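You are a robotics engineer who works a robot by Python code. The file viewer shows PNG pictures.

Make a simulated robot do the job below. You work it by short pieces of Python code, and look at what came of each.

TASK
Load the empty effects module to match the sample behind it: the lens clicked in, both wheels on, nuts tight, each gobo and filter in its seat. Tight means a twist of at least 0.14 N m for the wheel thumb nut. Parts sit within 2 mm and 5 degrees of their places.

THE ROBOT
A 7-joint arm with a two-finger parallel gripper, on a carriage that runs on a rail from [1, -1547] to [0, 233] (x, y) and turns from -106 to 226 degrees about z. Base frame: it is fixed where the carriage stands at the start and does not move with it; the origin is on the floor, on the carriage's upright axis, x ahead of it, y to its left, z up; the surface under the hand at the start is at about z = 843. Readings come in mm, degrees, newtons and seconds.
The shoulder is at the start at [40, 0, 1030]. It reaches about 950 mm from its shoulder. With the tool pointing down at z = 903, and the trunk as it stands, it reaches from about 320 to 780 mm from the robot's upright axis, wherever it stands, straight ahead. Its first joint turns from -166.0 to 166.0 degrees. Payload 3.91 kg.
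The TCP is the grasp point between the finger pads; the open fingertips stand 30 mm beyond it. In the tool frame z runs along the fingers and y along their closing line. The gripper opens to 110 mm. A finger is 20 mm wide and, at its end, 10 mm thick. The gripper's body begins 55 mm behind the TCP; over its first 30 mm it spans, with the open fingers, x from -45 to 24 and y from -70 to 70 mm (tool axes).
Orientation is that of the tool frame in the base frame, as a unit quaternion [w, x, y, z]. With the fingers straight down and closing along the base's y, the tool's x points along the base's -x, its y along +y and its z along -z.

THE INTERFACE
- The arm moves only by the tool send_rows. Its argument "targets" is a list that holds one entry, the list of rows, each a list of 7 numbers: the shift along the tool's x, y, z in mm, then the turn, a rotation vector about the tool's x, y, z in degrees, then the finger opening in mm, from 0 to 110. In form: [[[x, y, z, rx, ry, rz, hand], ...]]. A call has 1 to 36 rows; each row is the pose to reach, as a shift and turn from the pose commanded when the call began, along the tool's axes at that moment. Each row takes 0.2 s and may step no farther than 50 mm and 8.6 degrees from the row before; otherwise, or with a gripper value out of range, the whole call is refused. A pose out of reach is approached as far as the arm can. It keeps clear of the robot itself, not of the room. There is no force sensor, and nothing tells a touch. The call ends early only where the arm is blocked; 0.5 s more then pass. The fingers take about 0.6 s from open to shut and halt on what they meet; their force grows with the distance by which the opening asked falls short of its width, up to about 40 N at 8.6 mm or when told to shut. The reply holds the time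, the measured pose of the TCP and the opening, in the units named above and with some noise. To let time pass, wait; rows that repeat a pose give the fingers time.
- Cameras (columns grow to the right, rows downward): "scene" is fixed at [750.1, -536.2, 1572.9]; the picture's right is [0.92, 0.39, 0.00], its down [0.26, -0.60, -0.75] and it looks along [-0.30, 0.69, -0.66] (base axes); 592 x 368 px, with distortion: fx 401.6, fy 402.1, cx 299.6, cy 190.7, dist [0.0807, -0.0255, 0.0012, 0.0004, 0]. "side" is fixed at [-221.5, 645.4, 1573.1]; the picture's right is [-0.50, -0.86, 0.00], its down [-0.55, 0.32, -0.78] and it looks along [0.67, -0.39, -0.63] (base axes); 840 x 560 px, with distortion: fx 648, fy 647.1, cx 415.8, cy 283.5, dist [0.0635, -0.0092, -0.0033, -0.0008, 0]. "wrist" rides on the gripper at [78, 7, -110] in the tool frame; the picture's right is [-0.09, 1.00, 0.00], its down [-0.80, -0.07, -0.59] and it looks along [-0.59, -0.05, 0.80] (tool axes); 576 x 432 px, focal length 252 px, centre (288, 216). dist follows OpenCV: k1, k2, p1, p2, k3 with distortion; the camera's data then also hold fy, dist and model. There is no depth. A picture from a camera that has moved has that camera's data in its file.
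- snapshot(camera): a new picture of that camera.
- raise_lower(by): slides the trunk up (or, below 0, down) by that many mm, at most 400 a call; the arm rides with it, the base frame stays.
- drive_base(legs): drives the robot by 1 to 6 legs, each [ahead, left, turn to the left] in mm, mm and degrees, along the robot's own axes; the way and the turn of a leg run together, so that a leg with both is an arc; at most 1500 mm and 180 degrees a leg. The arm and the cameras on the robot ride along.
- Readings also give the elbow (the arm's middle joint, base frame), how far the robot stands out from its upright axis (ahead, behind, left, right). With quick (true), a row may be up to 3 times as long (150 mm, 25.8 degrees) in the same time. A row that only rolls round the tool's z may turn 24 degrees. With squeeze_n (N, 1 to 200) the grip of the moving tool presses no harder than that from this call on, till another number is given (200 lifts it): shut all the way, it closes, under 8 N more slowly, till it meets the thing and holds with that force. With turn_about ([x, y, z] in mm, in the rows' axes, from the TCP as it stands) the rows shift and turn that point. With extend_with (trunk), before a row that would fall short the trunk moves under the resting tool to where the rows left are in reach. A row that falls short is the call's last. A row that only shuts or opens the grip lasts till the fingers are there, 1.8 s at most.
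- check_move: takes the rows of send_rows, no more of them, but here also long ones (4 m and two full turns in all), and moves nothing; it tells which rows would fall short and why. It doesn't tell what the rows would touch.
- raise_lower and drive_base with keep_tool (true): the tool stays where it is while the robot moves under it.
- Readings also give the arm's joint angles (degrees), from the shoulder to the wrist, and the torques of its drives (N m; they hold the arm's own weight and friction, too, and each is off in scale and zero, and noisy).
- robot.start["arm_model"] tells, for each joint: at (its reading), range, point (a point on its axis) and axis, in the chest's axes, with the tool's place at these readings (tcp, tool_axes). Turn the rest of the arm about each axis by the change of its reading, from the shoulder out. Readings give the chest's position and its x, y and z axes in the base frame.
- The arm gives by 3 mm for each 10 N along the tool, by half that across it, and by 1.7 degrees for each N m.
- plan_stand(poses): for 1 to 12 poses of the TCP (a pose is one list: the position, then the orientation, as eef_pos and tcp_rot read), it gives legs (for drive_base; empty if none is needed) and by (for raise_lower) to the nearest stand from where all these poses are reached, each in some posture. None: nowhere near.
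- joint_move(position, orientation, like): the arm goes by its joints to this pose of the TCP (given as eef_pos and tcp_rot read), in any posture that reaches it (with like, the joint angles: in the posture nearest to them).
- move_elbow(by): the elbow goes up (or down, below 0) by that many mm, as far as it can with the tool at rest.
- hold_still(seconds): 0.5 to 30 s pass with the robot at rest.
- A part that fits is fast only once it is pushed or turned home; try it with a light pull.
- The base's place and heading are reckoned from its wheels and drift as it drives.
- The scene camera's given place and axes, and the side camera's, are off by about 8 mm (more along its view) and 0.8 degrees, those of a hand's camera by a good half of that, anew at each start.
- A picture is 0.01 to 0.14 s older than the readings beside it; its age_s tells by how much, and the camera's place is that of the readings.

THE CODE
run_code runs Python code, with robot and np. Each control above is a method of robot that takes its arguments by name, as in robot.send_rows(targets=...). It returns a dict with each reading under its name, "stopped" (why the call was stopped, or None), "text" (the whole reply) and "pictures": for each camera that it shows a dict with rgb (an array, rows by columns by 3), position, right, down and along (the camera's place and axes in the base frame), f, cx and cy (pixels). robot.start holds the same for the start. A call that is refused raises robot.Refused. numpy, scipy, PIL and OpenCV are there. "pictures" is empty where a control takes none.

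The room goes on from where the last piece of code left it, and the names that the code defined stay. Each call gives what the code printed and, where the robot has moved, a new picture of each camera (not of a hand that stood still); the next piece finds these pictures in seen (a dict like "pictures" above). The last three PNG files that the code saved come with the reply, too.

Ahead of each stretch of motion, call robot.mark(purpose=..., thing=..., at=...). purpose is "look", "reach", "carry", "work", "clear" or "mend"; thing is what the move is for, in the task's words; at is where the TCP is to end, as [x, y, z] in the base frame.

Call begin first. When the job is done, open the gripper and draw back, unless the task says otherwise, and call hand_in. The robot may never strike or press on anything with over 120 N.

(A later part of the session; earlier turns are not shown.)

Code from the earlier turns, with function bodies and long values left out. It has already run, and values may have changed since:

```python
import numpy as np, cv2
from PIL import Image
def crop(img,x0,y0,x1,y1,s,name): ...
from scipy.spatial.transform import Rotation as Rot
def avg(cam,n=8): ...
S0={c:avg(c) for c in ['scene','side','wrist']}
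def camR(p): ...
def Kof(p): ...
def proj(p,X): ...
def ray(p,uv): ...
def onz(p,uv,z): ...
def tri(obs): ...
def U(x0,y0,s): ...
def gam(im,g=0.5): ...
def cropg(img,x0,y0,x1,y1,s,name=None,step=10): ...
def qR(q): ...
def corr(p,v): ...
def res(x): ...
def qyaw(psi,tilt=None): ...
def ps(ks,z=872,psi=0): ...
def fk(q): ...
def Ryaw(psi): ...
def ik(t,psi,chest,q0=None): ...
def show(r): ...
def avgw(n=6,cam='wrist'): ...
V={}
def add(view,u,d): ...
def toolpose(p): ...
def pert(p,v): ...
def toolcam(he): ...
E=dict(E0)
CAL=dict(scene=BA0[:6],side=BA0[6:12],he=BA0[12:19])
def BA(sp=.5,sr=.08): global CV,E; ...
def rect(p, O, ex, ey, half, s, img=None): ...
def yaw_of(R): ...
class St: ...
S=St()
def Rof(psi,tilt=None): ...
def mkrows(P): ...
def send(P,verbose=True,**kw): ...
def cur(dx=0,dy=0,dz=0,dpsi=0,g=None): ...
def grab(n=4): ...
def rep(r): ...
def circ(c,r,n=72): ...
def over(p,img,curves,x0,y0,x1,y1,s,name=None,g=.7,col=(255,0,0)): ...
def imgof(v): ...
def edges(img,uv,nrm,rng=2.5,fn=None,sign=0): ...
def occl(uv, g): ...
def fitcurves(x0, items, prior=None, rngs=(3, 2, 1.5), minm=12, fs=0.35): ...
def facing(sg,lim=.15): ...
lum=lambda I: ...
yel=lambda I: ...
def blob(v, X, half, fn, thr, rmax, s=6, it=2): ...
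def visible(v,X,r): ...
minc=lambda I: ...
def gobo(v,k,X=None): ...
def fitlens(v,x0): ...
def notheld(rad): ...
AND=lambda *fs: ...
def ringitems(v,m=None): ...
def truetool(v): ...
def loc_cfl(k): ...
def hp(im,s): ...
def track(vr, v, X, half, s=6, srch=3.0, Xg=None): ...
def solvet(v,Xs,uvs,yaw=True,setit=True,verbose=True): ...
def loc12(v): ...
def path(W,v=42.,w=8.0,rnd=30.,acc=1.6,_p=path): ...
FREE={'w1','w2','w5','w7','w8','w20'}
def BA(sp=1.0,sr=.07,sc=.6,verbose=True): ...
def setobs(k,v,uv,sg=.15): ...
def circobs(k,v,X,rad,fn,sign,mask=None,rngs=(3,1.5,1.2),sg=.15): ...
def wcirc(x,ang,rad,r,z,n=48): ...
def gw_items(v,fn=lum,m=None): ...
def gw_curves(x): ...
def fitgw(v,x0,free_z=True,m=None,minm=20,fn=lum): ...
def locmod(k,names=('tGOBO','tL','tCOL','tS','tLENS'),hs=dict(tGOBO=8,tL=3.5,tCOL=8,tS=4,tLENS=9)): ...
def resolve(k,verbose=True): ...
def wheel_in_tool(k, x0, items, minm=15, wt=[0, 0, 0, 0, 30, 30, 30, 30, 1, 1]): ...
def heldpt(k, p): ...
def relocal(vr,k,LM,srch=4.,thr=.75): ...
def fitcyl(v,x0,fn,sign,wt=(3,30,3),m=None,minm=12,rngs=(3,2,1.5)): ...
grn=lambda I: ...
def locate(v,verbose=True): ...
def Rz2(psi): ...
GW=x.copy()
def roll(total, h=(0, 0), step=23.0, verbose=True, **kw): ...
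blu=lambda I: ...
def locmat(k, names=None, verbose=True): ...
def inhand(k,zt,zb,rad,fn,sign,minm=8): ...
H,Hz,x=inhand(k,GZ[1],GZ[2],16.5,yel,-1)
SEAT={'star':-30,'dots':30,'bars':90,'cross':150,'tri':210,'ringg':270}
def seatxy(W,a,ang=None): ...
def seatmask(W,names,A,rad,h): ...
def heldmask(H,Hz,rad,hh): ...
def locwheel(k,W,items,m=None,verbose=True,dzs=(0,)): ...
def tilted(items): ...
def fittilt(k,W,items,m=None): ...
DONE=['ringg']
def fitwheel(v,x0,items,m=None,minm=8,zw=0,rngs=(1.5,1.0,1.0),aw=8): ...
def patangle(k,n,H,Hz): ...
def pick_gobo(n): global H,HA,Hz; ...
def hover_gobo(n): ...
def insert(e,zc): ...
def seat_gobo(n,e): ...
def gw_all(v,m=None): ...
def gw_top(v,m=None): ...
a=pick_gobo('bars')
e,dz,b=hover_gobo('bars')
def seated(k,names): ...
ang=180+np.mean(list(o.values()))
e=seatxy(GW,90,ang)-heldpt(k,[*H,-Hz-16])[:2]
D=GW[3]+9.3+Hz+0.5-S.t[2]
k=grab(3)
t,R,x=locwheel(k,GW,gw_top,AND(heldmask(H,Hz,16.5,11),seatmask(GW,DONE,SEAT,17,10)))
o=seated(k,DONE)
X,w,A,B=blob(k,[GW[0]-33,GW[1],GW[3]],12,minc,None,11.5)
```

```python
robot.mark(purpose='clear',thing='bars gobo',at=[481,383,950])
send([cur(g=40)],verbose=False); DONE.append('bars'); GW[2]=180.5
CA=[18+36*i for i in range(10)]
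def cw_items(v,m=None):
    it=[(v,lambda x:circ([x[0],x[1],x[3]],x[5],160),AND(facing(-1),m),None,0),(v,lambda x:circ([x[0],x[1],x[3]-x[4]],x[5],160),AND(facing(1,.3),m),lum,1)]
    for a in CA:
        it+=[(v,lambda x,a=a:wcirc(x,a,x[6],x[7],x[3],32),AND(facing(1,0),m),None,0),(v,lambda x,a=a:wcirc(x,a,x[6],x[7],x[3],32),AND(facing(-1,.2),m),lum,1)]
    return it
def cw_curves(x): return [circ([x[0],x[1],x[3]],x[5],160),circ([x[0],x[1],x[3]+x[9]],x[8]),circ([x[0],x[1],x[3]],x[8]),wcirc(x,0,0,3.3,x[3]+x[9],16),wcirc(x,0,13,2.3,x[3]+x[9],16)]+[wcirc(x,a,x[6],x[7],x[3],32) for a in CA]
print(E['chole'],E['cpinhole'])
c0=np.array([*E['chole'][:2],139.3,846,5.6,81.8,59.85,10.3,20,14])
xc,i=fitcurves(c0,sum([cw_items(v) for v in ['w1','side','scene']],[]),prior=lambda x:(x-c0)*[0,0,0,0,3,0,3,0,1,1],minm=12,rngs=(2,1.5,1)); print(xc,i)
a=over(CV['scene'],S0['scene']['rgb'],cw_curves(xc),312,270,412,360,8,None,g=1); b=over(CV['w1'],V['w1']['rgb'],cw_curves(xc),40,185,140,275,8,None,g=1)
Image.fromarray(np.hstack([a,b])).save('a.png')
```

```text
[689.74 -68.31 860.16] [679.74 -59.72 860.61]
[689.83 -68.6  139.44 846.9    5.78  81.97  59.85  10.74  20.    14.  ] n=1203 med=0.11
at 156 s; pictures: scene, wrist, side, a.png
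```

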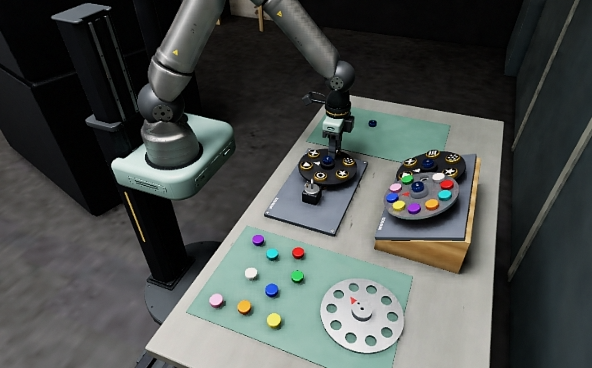

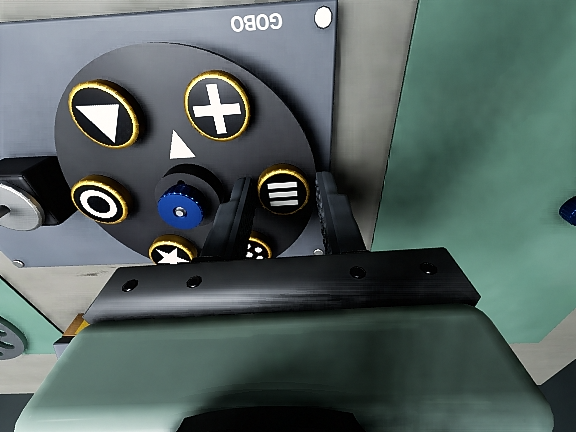

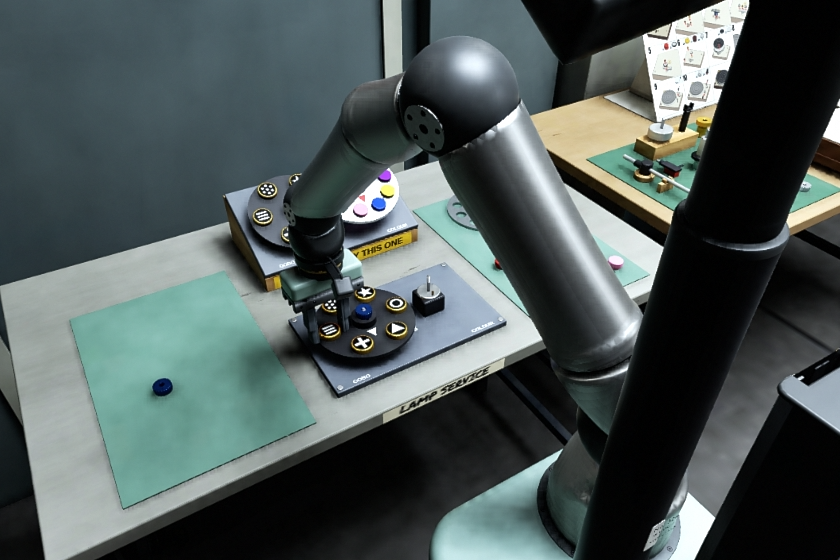

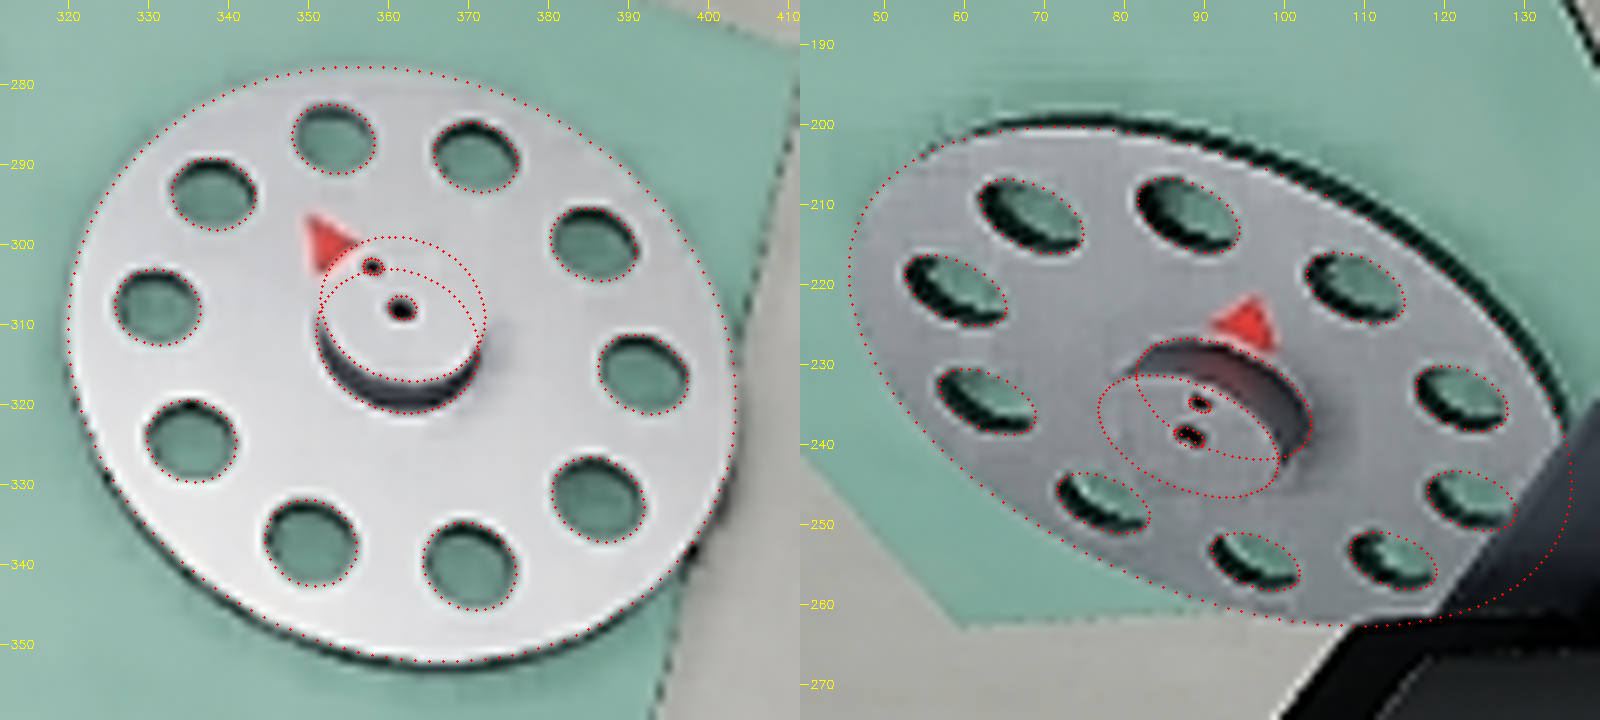

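```python
robot.mark(purpose='reach',thing='colour wheel',at=[690,-69,880])
send(path([[S.t[0],S.t[1],965,S.psi,40],[512,312,990,-4,58]],rnd=35,acc=2.2)); k=grab(); kg=k
t,R,x=locwheel(k,GW,gw_top,seatmask(GW,DONE,SEAT,17,10)); o=seated(k,DONE)
over(CV[k],V[k]['rgb'],[],100,0,450,260,4,'a.png',g=.8)
psi=xc[2]-180
send(path([[590,110,985,-25,58],[685,-60,940,psi+2,58],[690.3,-68.8,912,psi,58]],rnd=40,acc=2.2)); k=grab()
CW=xc.copy(); CW[4]=5.7; CW[5]=81.85
x,i=fitwheel(k,CW,cw_items,rngs=(3,2,1,1),aw=0); t,R=truetool(k); print(x,i,'rel',x[:2]-t[:2],t[2]-x[3],x[2]-180-yaw_of(R))
over(CV[k],V[k]['rgb'],cw_curves(x),140,20,430,270,4,'b.png',g=.9)
```

```text
t=157.2 cmd [512. 312. 990.  -4.  58.] eef-cmd [-0.3  0.5  0.1] rot [ 0.11 -0.    0.22] | cam-cmd [-0.24 -1.36 -0.33] rot [ 0.16 -0.    0.26] open 57.9
   q [-34.0, 22.2, -28.9, 105.8, 12.9, 55.1, 3.3] tq [-0.21, -16.84, -2.87, -7.63, 0.02, -0.13, 0.08]
w80
w80 tool [511.15 311.64 988.89] -cmd [-0.85 -0.36 -1.11] wheel angle 180.50 n=110 med=0.09
ringg radius 60.58 angle 1.10 r 16.10 pattern 0.0 n=67 med=0.32
star radius 60.25 angle 0.55 r 16.72 pattern 0.6 n=57 med=0.07
tri radius 59.99 angle 0.74 r 16.54 pattern 29.9 n=68 med=0.13
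bars radius 60.05 angle 0.08 r 16.72 pattern 1.1 n=63 med=0.11
t=160.2 cmd [690.3  -68.8  912.   -40.56  58.  ] eef-cmd [-2.   1.9  1.4] rot [ 0.25  0.03 -0.15] | cam-cmd [-1.07 -0.49  1.01] rot [ 0.25 -0.05 -0.12] open 57.9
   q [13.2, 65.1, -32.4, 42.7, 30.0, 78.0, 5.7] tq [0.5, -28.08, -3.57, -8.13, 0.1, -0.09, 0.04]
w81
[691.63 -72.01 139.49 847.21   5.7   81.85  59.85  10.79  20.    14.  ] n=347 med=0.14 rel [ 2.41 -2.72] 65.79341878062246 0.17195563477642395
at 160 s; pictures: scene, wrist, side, a.png, b.png
```

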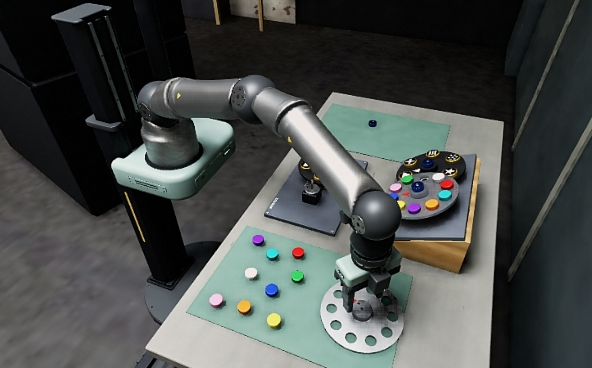

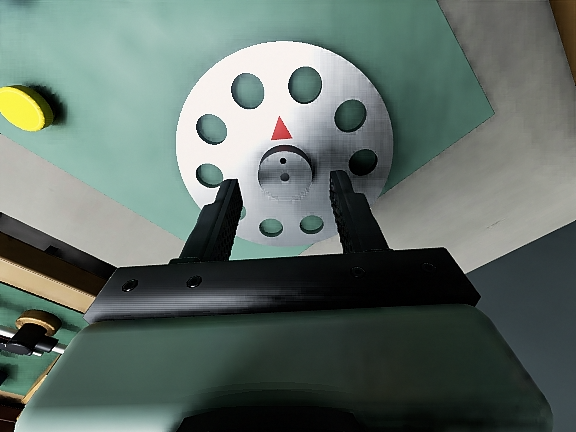

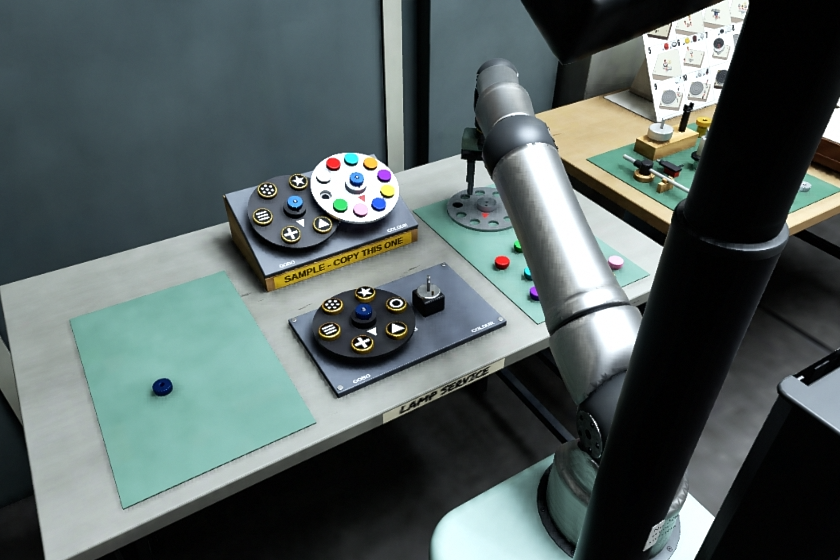

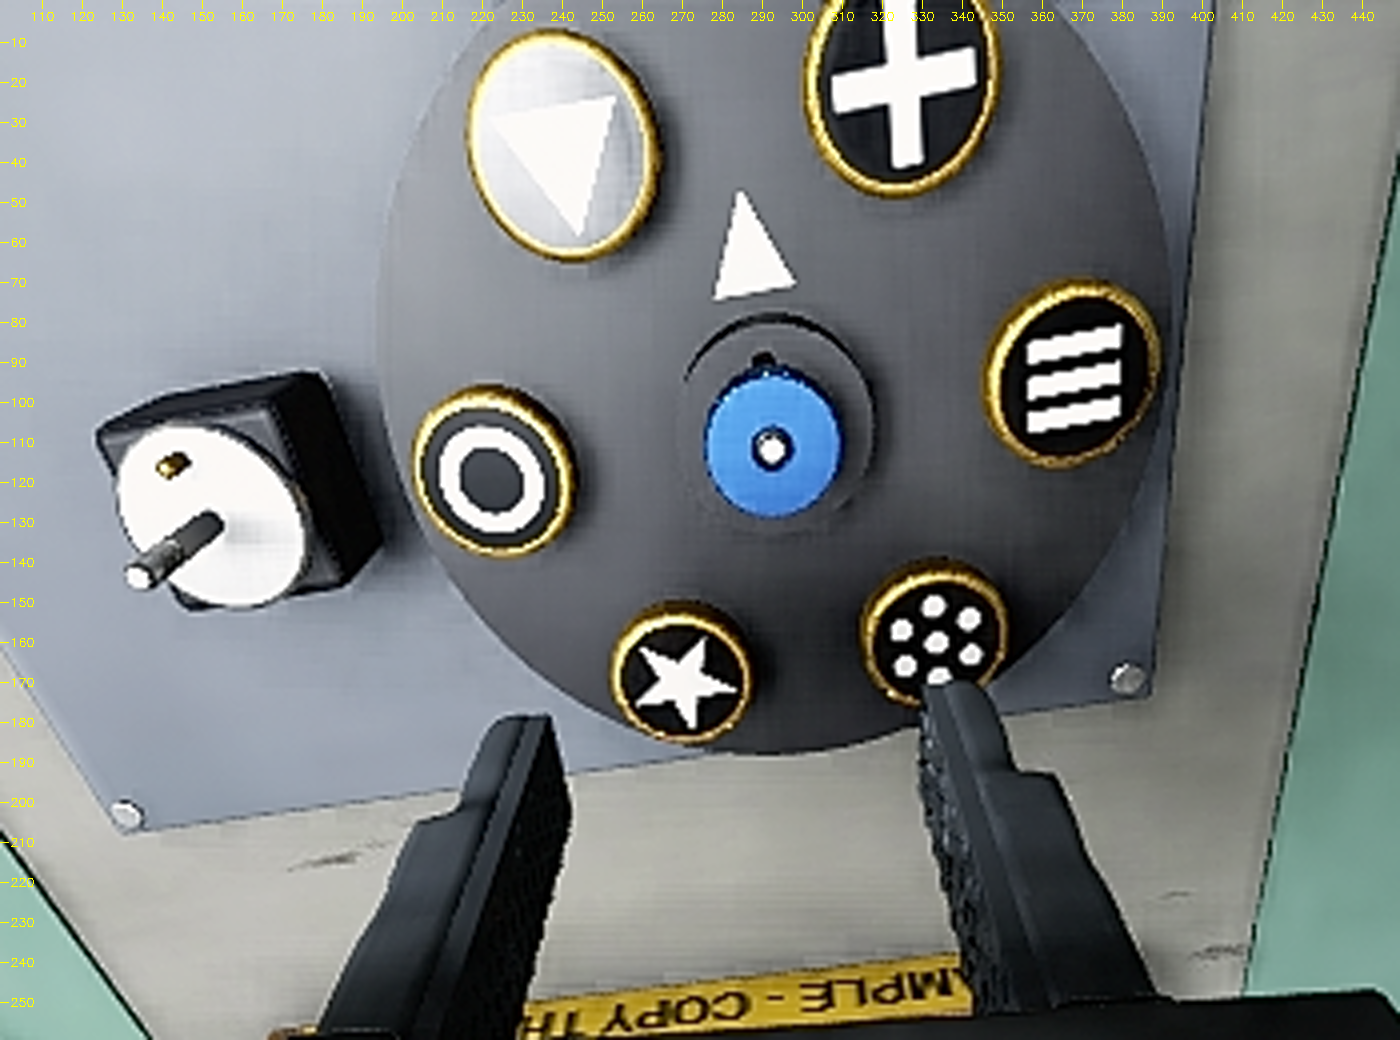

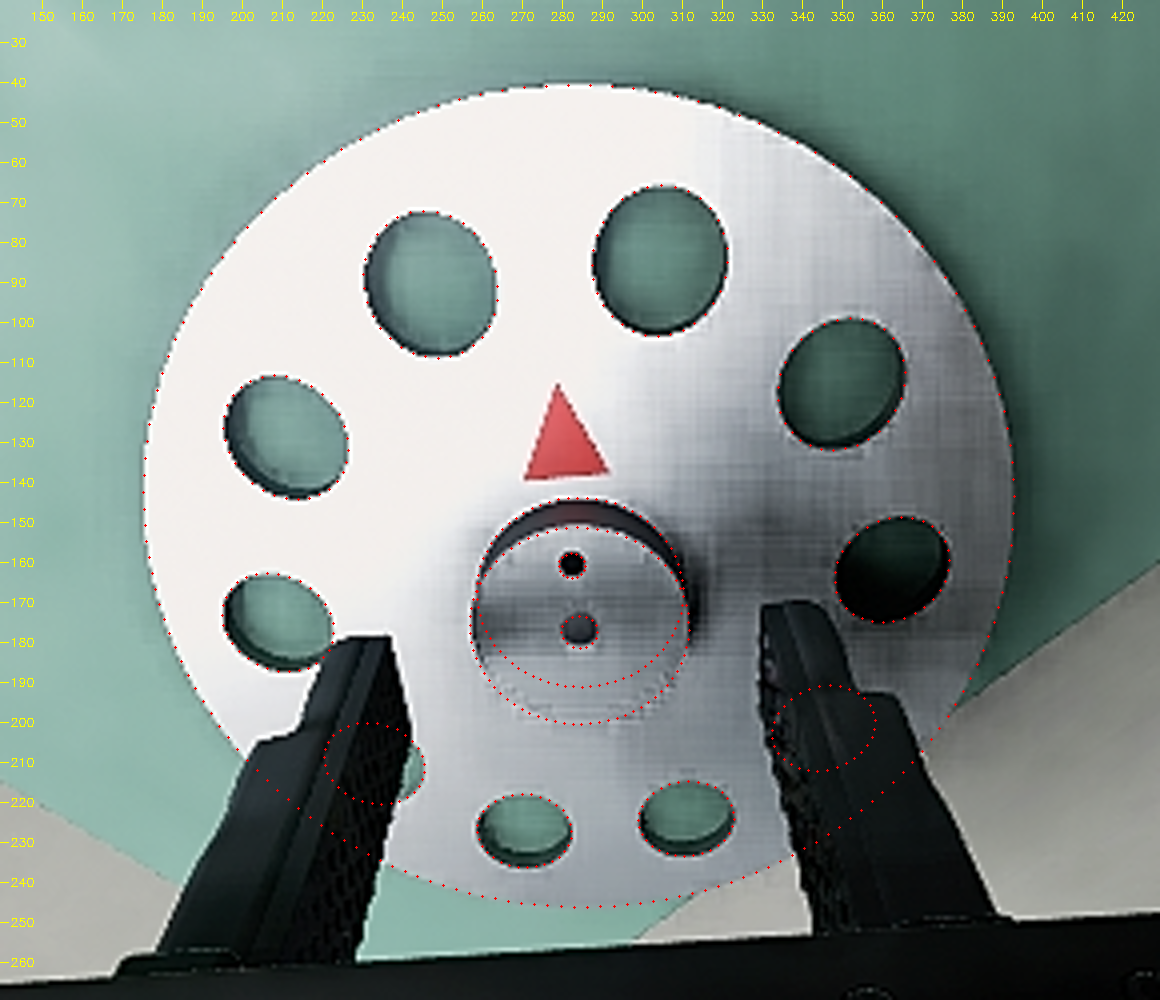

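```python
CW[7]=10.78
r=send(path([cur(1.9,-2.3,-16,0.15),cur(1.9,-2.3,879.7-S.t[2],0.15)],v=18,rnd=8),verbose=False)
r=send([cur(g=0)],squeeze_n=35); k=grab()
cx0=np.array([0,0,180,-33,5.7,81.85,59.85,10.78,20,14])
def wheel_in_tool(k,x0,items,minm=15,wt=[0,0,0,0,30,30,30,10,1,1],rngs=(3,2,1.2,1)):
    keep=CV[k]; tcm=toolcam(CAL['he']); Rw=np.diag([-1.,1,-1]); c=dict(tcm); c['position']=Rw@tcm['position']; c['right'],c['down'],c['along']=camR(tcm)@Rw.T; CV[k]=c
    x0=np.array(x0,float)
    try: x,i=fitcurves(x0,items(k),prior=lambda x:(x-x0)*wt,minm=minm,rngs=rngs); im=over(c,V[k]['rgb'],cw_curves(x),130,20,440,270,4,None,g=.9)
    finally: CV[k]=keep
    return x,i,im
xt,i,im=wheel_in_tool(k,cx0,cw_items); print(xt,i); Image.fromarray(im).save('a.png')
```

```text
t=162.6 cmd [692.2  -71.1  879.7  -40.41   0.  ] eef-cmd [-0.5  1.   1.1] rot [ 0.18 -0.19 -0.08] | cam-cmd [ 0.31  0.72 -0.25] rot [ 0.34 -0.09 -0.15] open 39.2
   q [13.7, 67.7, -31.5, 42.7, 30.3, 75.3, 5.4] tq [0.58, -29.18, -4.09, -7.39, 0.05, -0.07, 0.05]
w82
[ -0.58  -0.23 180.11 -33.12   5.7   81.85  59.85  10.83  20.    14.  ] n=328 med=0.18
at 163 s; pictures: scene, wrist, side, a.png
```

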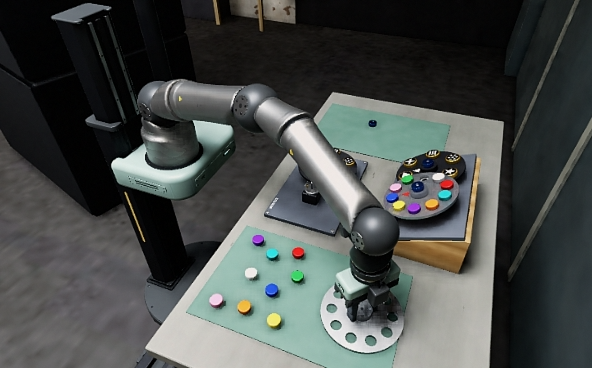

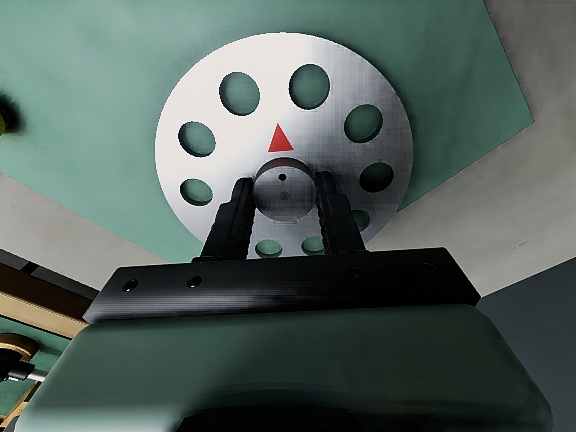

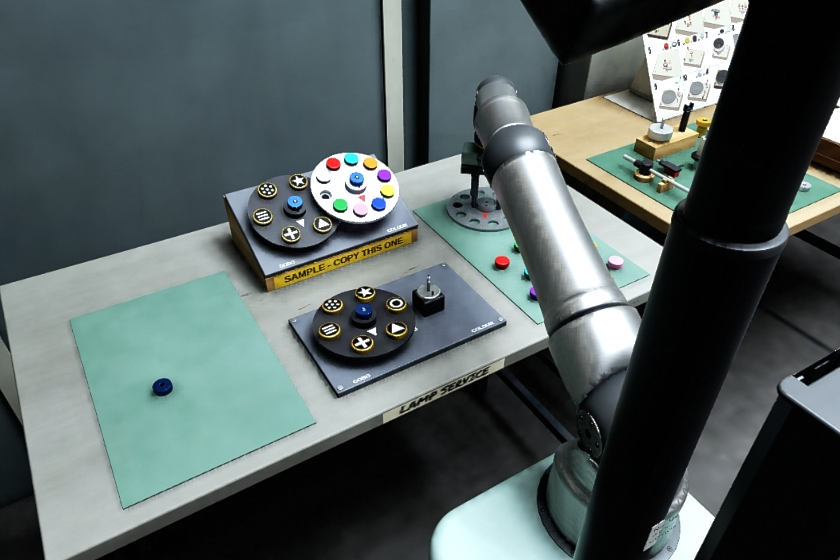

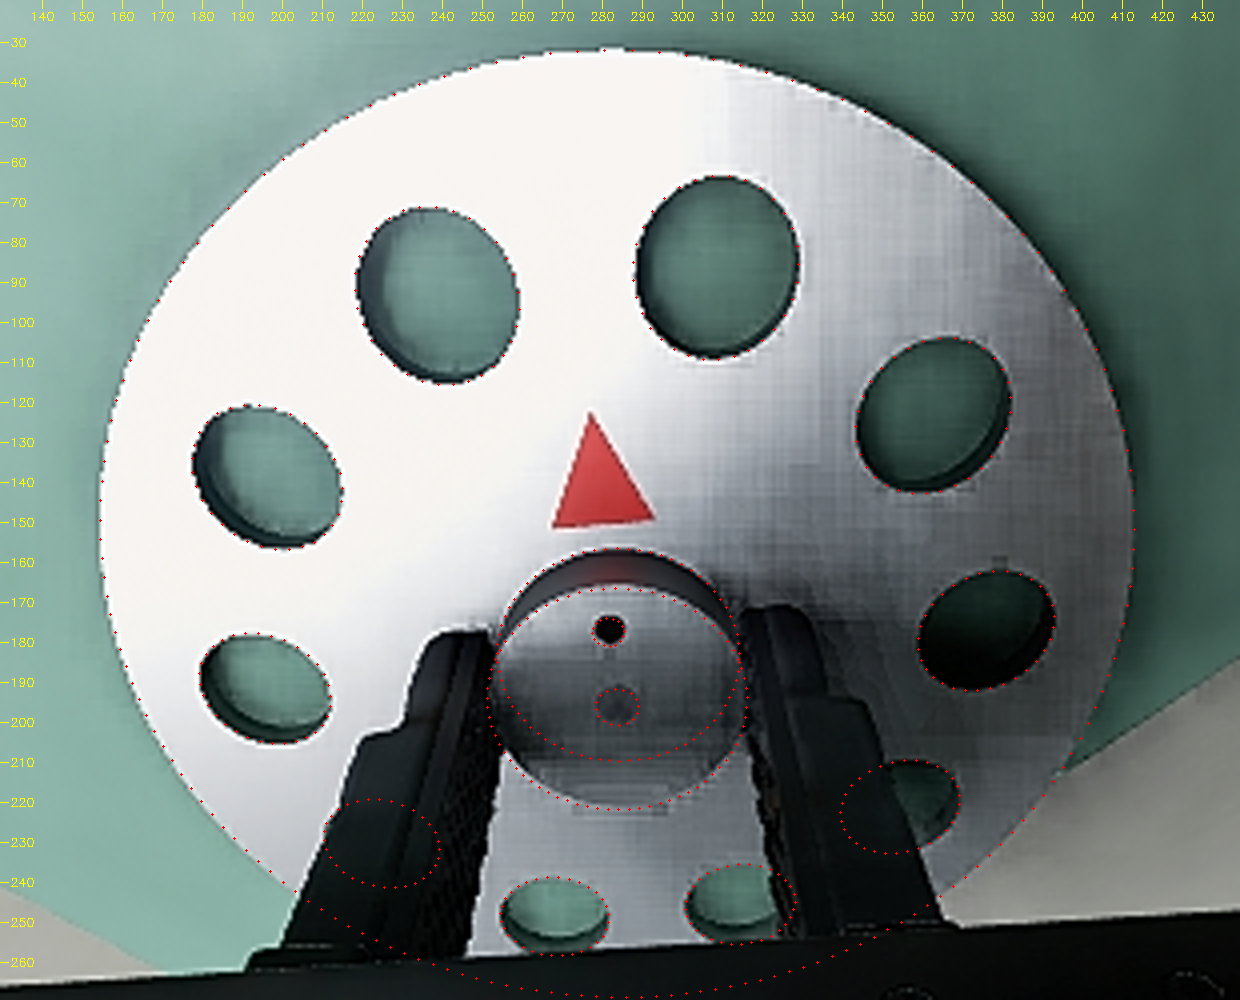

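```python
CS=(E['cshaft'][:2]+E['cfl'][:2])/2; print(CS,E['cshaft'],E['cfl'],E['cpin'])
psi=-0.25; tg=CS-Rz2(psi)@xt[:2]-[-0.5,0.0]
robot.mark(purpose='carry',thing='colour wheel',at=[*tg,926])
r=send(path([[688,-68,930,-40,0],[580,25,988,-22,0],[*tg,992,psi,0],[*tg,965,psi,0]],rnd=35,v=36,w=7,acc=2.2)); k=grab()
xt2,i,im=wheel_in_tool(k,xt,cw_items); print(xt2,i)
over(CV[k],V[k]['rgb'],[[E[q] for q in ['gshaft','scr_nr','scr_nl','scr_fl','tCOL','tGOBO','tL','tS','purple','red','cyan']]],0,0,576,270,2.7,'a.png',g=.8)
```

```text
[480.05 203.27] [480.1  203.29 919.24] [479.99 203.26 886.69] [467.01 203.3  894.56]
t=165.9 cmd [481.13 203.5  965.    -0.25   0.  ] eef-cmd [ 1.37  1.   -0.3 ] rot [-0.11 -0.11  0.02] | cam-cmd [ 0.56 -1.05  0.68] rot [-0.13  0.03 -0.12] open 39.2
   q [-24.1, 19.6, -31.3, 114.6, 13.2, 49.2, -14.0] tq [-0.41, -16.82, -3.28, -8.52, -0.03, -0.05, 0.14]
w83
[ -0.57  -0.2  180.1  -33.14   5.7   81.84  59.86  10.85  20.    14.  ] n=308 med=0.18
at 166 s; pictures: scene, wrist, side, a.png
```

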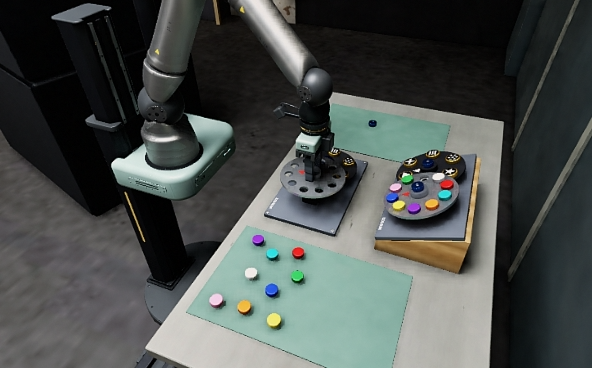

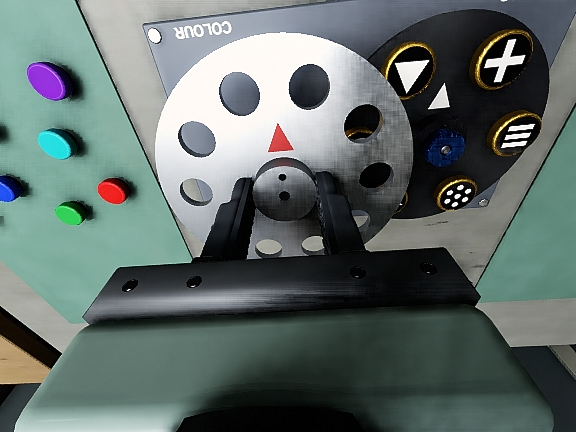

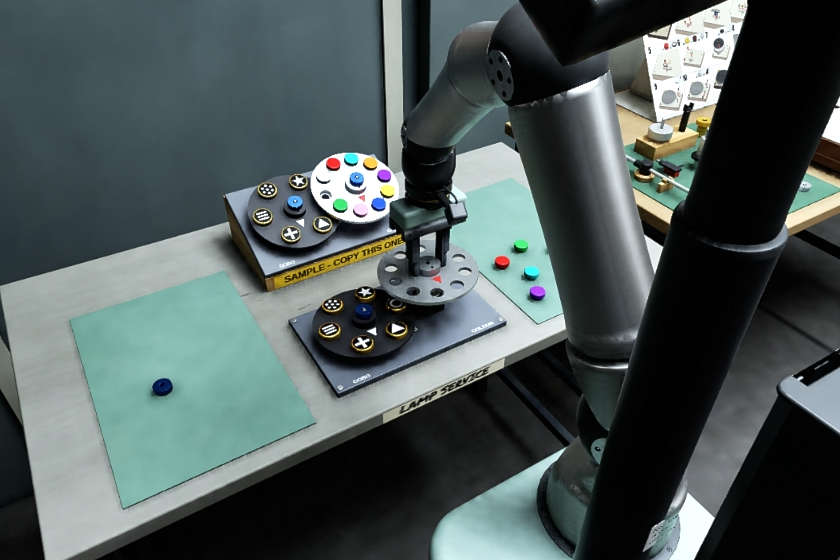

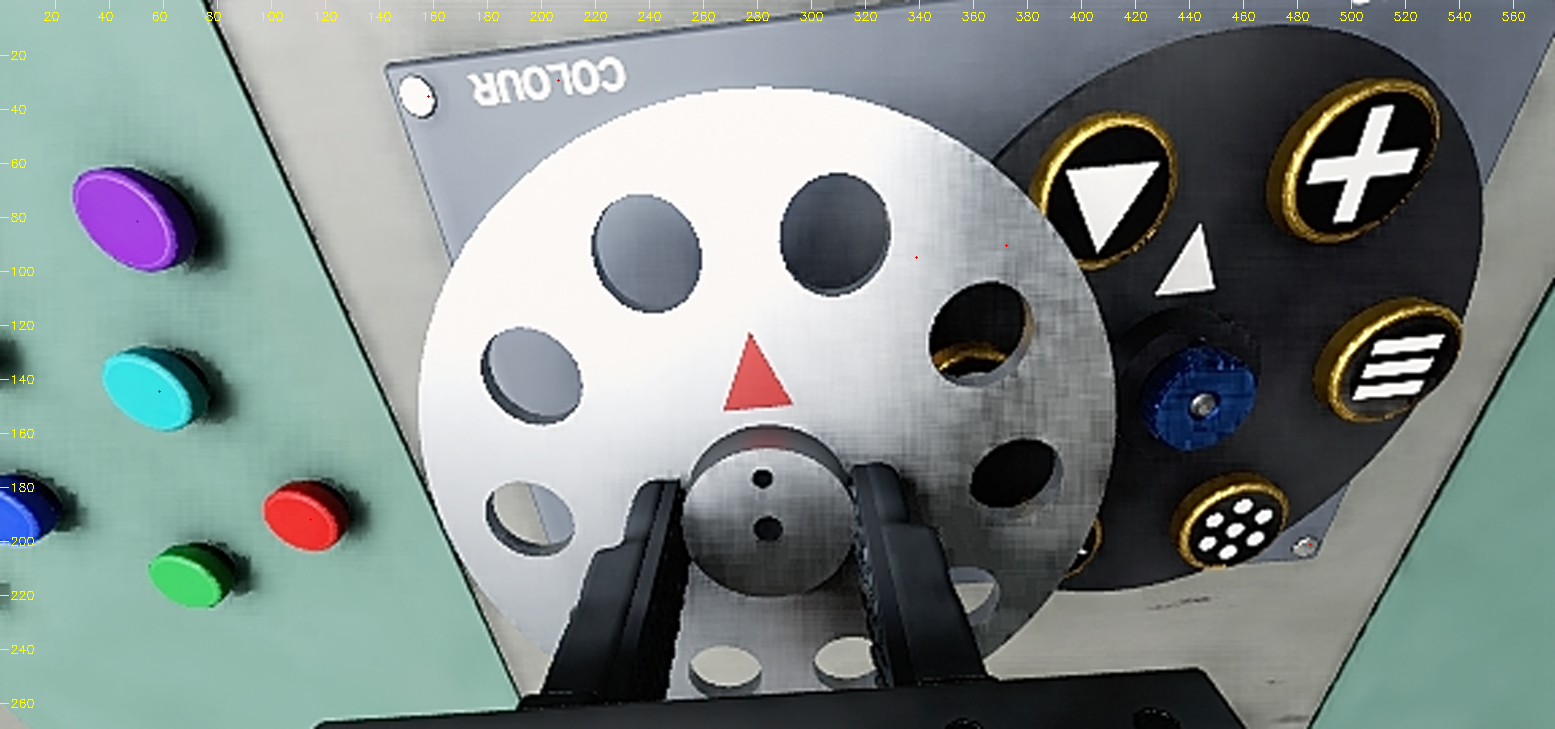

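```python
k='w83'; u=U(0,0,2.7)
setobs('scr_nr',k,u(417,96),.3); setobs('scr_fl',k,u(1304,546),.35); setobs('gshaft',k,u(1204,404),.3)
ua=U(100,0,4)
setobs('cshaft','w80',ua(139,576),.25); setobs('cpin','w80',ua(169,468),.4); setobs('gshaft','w80',ua(772,450),.25); setobs('scr_fl','w80',ua(1127,677),.3); setobs('scr_fr','w80',ua(126,813),.3)
resolve('w80'); circobs('cfl','w80',E['cfl'],18.6,lum,-1,rngs=(1.5,1.2,1)); resolve(k)
locmod(k,('tCOL',))
zt=GW[3]+9.3
for n in ['tri','cross','bars','dots','star','ringg']:
    s=seatxy(GW,SEAT[n]); E['g_'+n]=np.array([*s,zt])
    for v in ['w79','w80','w83']:
        if v=='w79' and n=='bars': continue
        if v=='w83' and n in('star','ringg','tri'): continue
        if visible(v,[*s,zt],15):
            x,i=fitcyl(v,[*s,16.5,zt,GW[3]+.4],yel,-1,wt=(3,30,3),rngs=(2,1.5,1.2)); print(n,v,x[:3]-[*s,0],i)
            if float(i.split('=')[-1])<.2: setobs('g_'+n,v,proj(CV[v],[x[0],x[1],zt])[0],.2)
for v in ['w79','w80','w83']:
    X,w,A,B=blob(v,[GW[0]-30,GW[1],GW[3]],12,minc,None,11.); print(v,X); setobs('g_mark',v,proj(CV[v],X)[0],.15); E['g_mark']=X
Xr=E['tGOBO']; locmod('w79',('tGOBO',))
FREE|={'w80','w83'}
BA(verbose=False)
for v in ['w23','w29','w80','w83']: print(v,truetool(v)[0]-V[v]['cmd'][:3])
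for kk in ['cshaft','cfl','cpin','gshaft','gfl','scr_nr','scr_nl']: print(kk,E[kk])
print('hole bottom',heldpt(k,[xt[0],xt[1],xt[3]-6]),'yaw',yaw_of(truetool(k)[1])+xt[2]-180)
```

```text
w80 tool [511.88 311.97 989.77] -cmd [-0.12 -0.03 -0.23] yaw -3.71 rms px 0.34 n 5
cfl w80 [479.92 202.91  18.88] n=68 med=0.15
w83 tool [481.96 205.07 965.02] -cmd [0.83 1.58 0.02] yaw -0.34 rms px 0.09 n 3
tCOL 0.87 [0.15 0.04]
tri w79 [-0.09  0.27 16.52] n=46 med=0.11
tri w80 [ 0.76 -0.11 16.6 ] n=68 med=0.14
cross w79 [-0.17 -0.12 16.48] n=54 med=0.12
cross w83 [ 1.23  1.85 16.68] n=54 med=0.12
bars w80 [ 1.34  0.76 16.79] n=64 med=0.11
bars w83 [ 2.12  1.92 16.69] n=54 med=0.10
dots w83 [ 2.02  1.8  16.64] n=58 med=0.13
star w80 [ 1.54  0.08 16.79] n=57 med=0.07
ringg w79 [ 0.1  -0.21 16.52] n=50 med=0.08
ringg w80 [ 1.26 -0.33 16.48] n=56 med=0.17
w79 [450.51 322.73 874.95]
w80 [451.22 323.14 874.95]
w83 [451.76 324.06 874.95]
tGOBO 0.83 [-0.42 -1.68]
he [ 2.01 -2.27 -6.01  0.1  -0.   -0.07] f 0.0006 [ 9.77 -0.01] c [ 0.01 -0.22 -0.86] rms 0.51
res cpin w80 [-0.87 -0.11]
w23 [ 0.34 -0.58 -1.04]
w29 [ 0.1   0.82 -1.07]
w80 [-0.2  -0.63 -0.55]
w83 [ 0.44  0.63 -0.12]
cshaft [479.87 202.8  919.22]
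cfl [479.76 202.74 886.72]
cpin [466.79 202.83 894.44]
gshaft [480.05 322.6  900.82]
gfl [480.08 322.52 868.49]
scr_nr [392.9  116.02 850.54]
scr_nl [393.52 409.65 850.59]
hole bottom [480.98 203.85 925.76] yaw -0.20682392568917862
at 166 s; pictures: none, as the robot has not moved
```

```python
r=send([cur(-0.8,-0.8,-1.8),cur(-1.1,-1.2,-4.0)]); k=grab()
LM83=[(E['scr_nr'],5),(E['tCOL'],8),(E['gshaft'],3),(E['g_cross'],9),(E['g_bars'],8),(E['g_dots'],8),(E['g_mark'],7),(onz(CV['w83'],(111,191),855.5)[0],14),(onz(CV['w83'],(55,144),855.5)[0],14)]
relocal('w83',k,LM83)
CS=(E['cshaft'][:2]+E['cfl'][:2])/2
print('hole bottom',heldpt(k,[xt[0],xt[1],xt[3]-6]),'shaft',CS,E['cshaft'][2])
```

```text
t=166.6 cmd [480.03 202.3  961.    -0.25   0.  ] eef-cmd [-0.33  0.7  -0.5 ] rot [-0.12 -0.23 -0.09] | cam-cmd [ 0.41  0.84 -0.04] rot [-0.   -0.04 -0.02] open 39.2
   q [-24.0, 19.6, -31.2, 115.2, 13.3, 48.5, -14.3] tq [0.4, -16.04, -2.73, -7.9, 0.08, -0.06, 0.07]
w84
w84 tool [479.71 203.18 961.36] -cmd [-0.32  0.88  0.36] yaw -0.30 rms px 0.24 n 9
hole bottom [479.16 202.92 922.24] shaft [479.81 202.77] 919.2169059825987
at 167 s; pictures: scene, wrist, side
```

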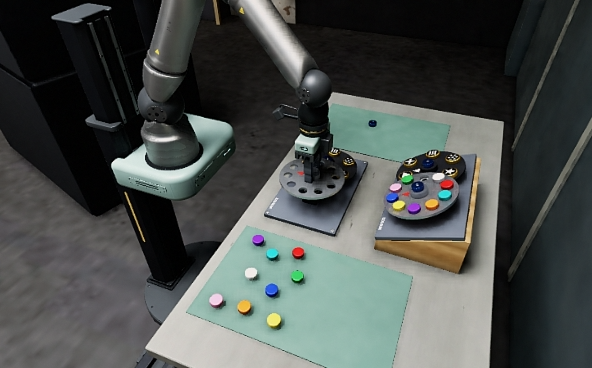

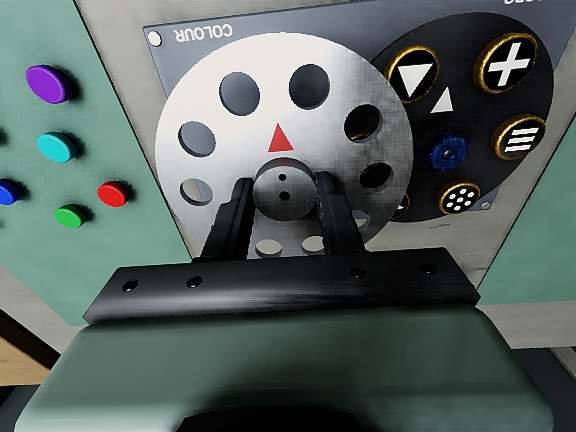

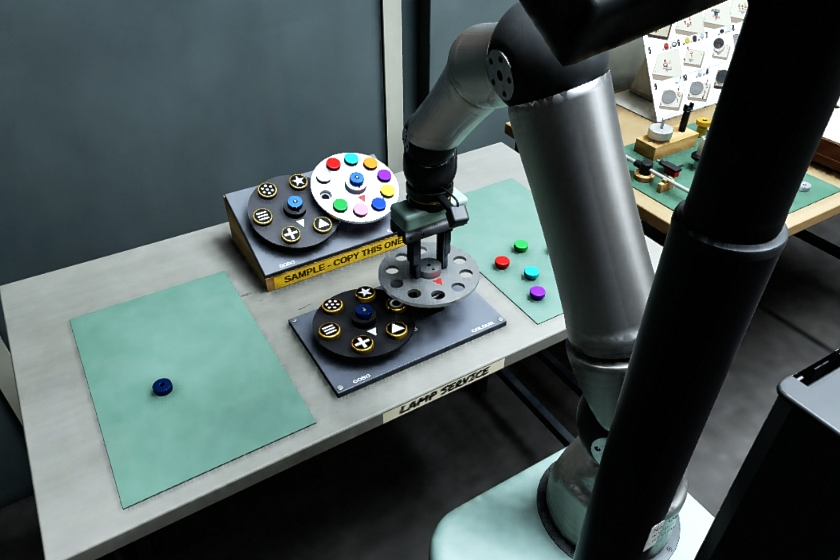

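```python
k=grab(); t,R=toolpose(V[k]); print(t-S.t,np.degrees(Rot.from_matrix(R@Ryaw(S.psi).T).as_rotvec()),np.abs(V[k]['img']-V['w84']['img']).mean())
for X,h in LM83:
    p_,sc_=track('w83',k,X,h,srch=4.); print(X,round(sc_,2),p_-proj(CV['w84'],X)[0])
relocal('w83',k,LM83)
print('hole bottom',heldpt(k,[xt[0],xt[1],xt[3]-6]),'shaft',CS,E['cshaft'][2])
print(np.degrees(Rot.from_matrix(truetool(k)[1]@Ryaw(S.psi).T).as_rotvec()),np.degrees(Rot.from_matrix(truetool('w83')[1]@Ryaw(S.psi).T).as_rotvec()))
```

```text
w85
[ 0.41  0.84 -0.04] [-0.   -0.04 -0.02] 1.334334
[392.9  116.02 850.54] 0.97 [-0.05  0.05]
[392.9  152.32 850.11] 0.95 [-0.02  0.01]
[480.05 322.6  900.82] 0.81 [-0.24  0.2 ]
[428.22 352.5  885.93] 0.99 [ 0.16 -0.15]
[480.3  382.81 886.  ] 0.97 [-0.91  0.07]
[531.62 353.48 884.25] 0.96 [0.15 0.05]
[450.92 322.74 876.24] 0.98 [ 0.1  -0.13]
[514.32  20.75 855.5 ] 0.94 [ 0.05 -0.03]
[462.14  -4.64 855.5 ] 0.95 [ 0.05 -0.03]
w85 tool [479.71 203.18 961.36] -cmd [-0.32  0.88  0.36] yaw -0.30 rms px 0.24 n 9
hole bottom [479.16 202.92 922.24] shaft [479.81 202.77] 919.2169059825987
[-0.05 -0.05 -0.05] [-0.08  0.01 -0.07]
at 167 s; pictures: none, as the robot has not moved
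```

```python
LM83.pop(4)
r=send([cur(0.55,-0.1,-0.8),cur(0.6,-0.1,-3),cur(0.6,-0.1,-5.5),cur(0.6,-0.1,-8)]); k=grab()
relocal('w83',k,LM83)
print('hole bottom',heldpt(k,[xt[0],xt[1],xt[3]-6]),'shaft',CS,E['cshaft'][2])
```

```text
t=167.7 cmd [480.63 202.2  953.    -0.25   0.  ] eef-cmd [-0.13  1.7   0.  ] rot [-0.12 -0.23  0.02] | cam-cmd [ 1.21 -0.14 -0.24] rot [-0.01 -0.04 -0.06] open 39.2
   q [-23.5, 20.5, -30.8, 115.6, 14.0, 47.4, -14.9] tq [-0.03, -16.43, -2.71, -8.01, 0.07, -0.07, 0.12]
w86
w86 tool [480.06 202.72 952.73] -cmd [-0.57  0.52 -0.27] yaw -0.31 rms px 0.07 n 8
hole bottom [479.49 202.46 913.62] shaft [479.81 202.77] 919.2169059825987
at 168 s; pictures: scene, wrist, side
```

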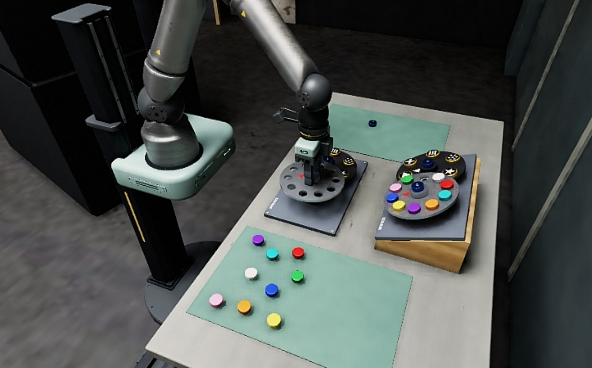

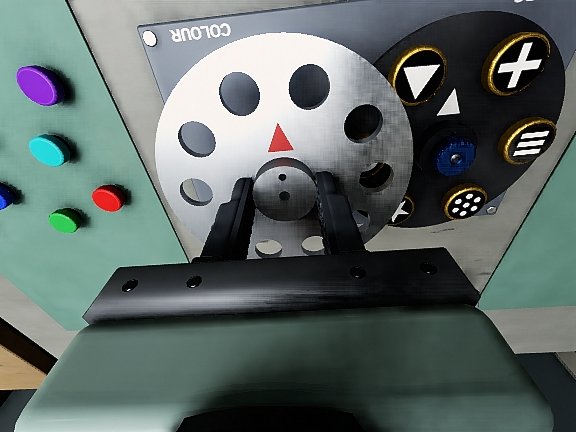

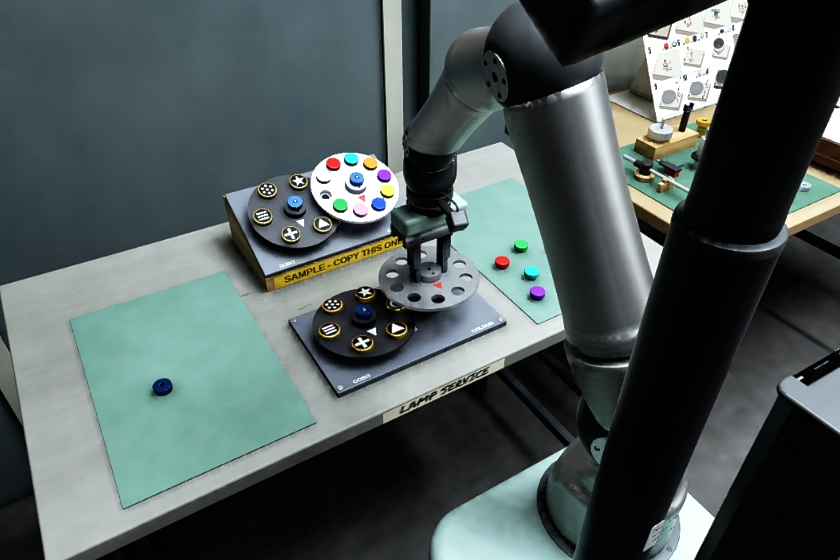

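```python
r=send([cur(0.2,.2,-4),cur(0.25,.25,-10),cur(0.25,.25,-16),cur(0.25,.25,-21),cur(0.25,.25,-25),cur(0.25,.25,-28.5)]); k=grab()
relocal('w86',k,LM83,srch=5.)
print('hole bottom',heldpt(k,[xt[0],xt[1],xt[3]-6]),'flange',E['cfl'])
print(wheel_in_tool(k,xt,cw_items)[:2])
over(CV[k],V[k]['rgb'],[],230,140,340,240,7,'a.png',g=.7)
```

```text
t=169.1 cmd [480.88 202.45 924.5   -0.25   0.  ] eef-cmd [-0.38  0.55  1.9 ] rot [-0.   -0.11  0.02] | cam-cmd [ 0.34 -1.51  1.56] rot [0.02 0.03 0.03] open 39.2
   q [-21.9, 23.2, -29.2, 116.7, 16.1, 43.9, -16.7] tq [-0.28, -13.7, -1.94, -6.52, 0.2, -0.31, 0.09]
w87
w87 tool [480.21 202.77 926.81] -cmd [-0.67  0.33  2.31] yaw -0.26 rms px 0.08 n 6
hole bottom [479.6  202.56 887.69] flange [479.76 202.74 886.72]
(array([ -0.72,  -0.01, 180.11, -32.93,   5.7 ,  81.84,  59.86,  10.83,  20.  ,  14.  ]), 'n=305 med=0.15')
at 169 s; pictures: scene, wrist, side, a.png
```

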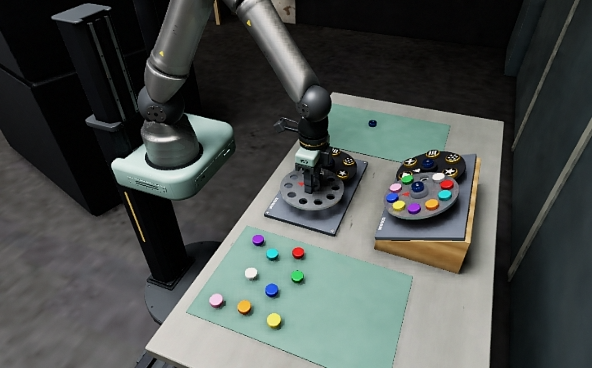

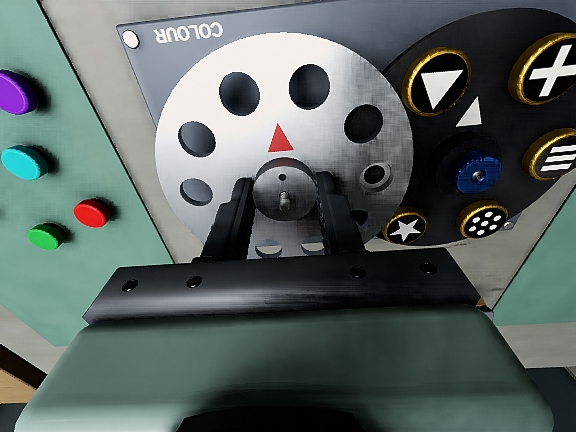

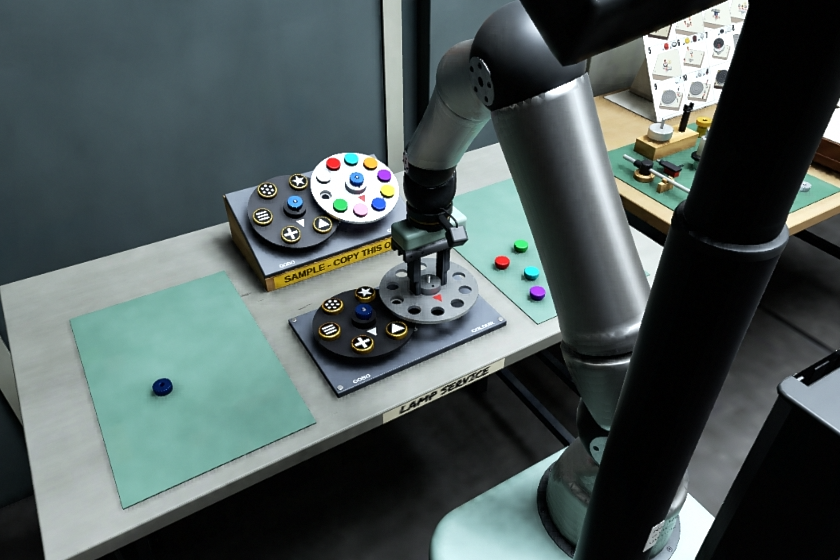

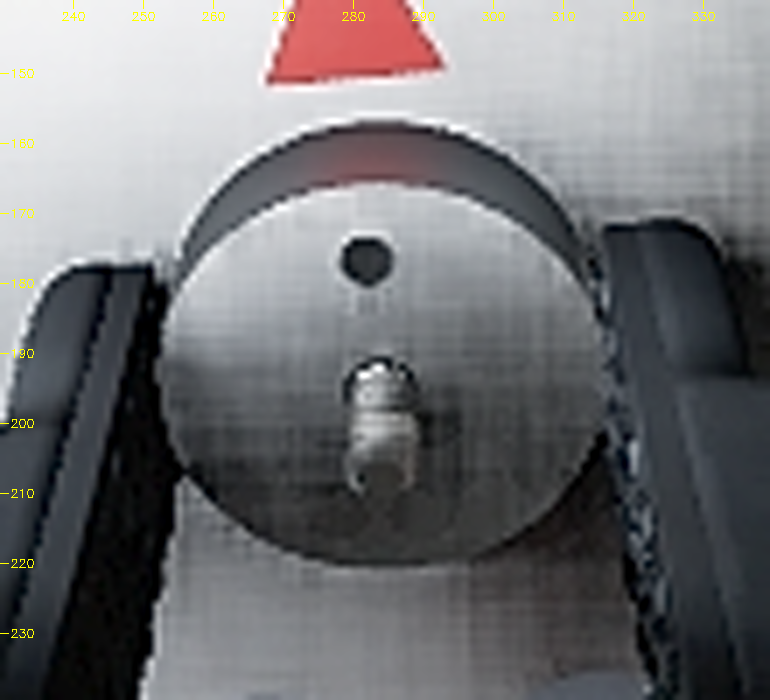

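```python
CW=np.array([479.7,202.7,179.85,893.75,5.7,81.85,59.85,10.8,20,14])
robot.mark(purpose='clear',thing='colour wheel',at=[480,203,970])
r=send([cur(0,0,2.2),cur(0,0,2.2,g=52)],verbose=False)
N1=E['nut1']; print(N1)
robot.mark(purpose='reach',thing='wheel thumb nut',at=[*N1[:2],873])
r=send(path([[481,203,975,0,52],[525,560,960,72,42],[N1[0]+.3,N1[1],925,85,42],[N1[0]+.3,N1[1],897,85,42]],rnd=35,acc=2.2)); k=grab()
t,R=truetool(k); CV[k]['position']=CV[k]['position']+[0,0,S.t[2]-.9-t[2]]
x,i=fitcyl(k,[*N1[:2],12.55,852.4,840.8],grn,1,rngs=(4,2,1.5)); t,R=truetool(k); print(x,i,x[:2]-t[:2],t[2]-x[3:],t-S.t)
over(CV[k],V[k]['rgb'],[circ([x[0],x[1],x[3]],x[2]),circ([x[0],x[1],x[4]],x[2])],220,120,350,240,6,'a.png',g=.55)
```

```text
[532.47 630.08 852.87]
t=173.2 cmd [532.77 630.08 897.    85.    42.  ] eef-cmd [-0.77  1.92  0.5 ] rot [0.09 0.24 0.22] | cam-cmd [ 0.73  2.22 -1.92] rot [-0.02  0.37 -0.03] open 42.2
   q [-41.8, 48.9, -3.7, 71.5, 3.4, 59.9, -47.4] tq [0.39, -26.68, -1.28, -7.81, 0.16, -0.13, 0.09]
w88
[533.01 630.76  12.54 852.4  840.82] n=68 med=0.16 [-0.49 -1.55] [43.7  55.28] [ 0.73  2.22 -0.9 ]
at 173 s; pictures: scene, wrist, side, a.png
```

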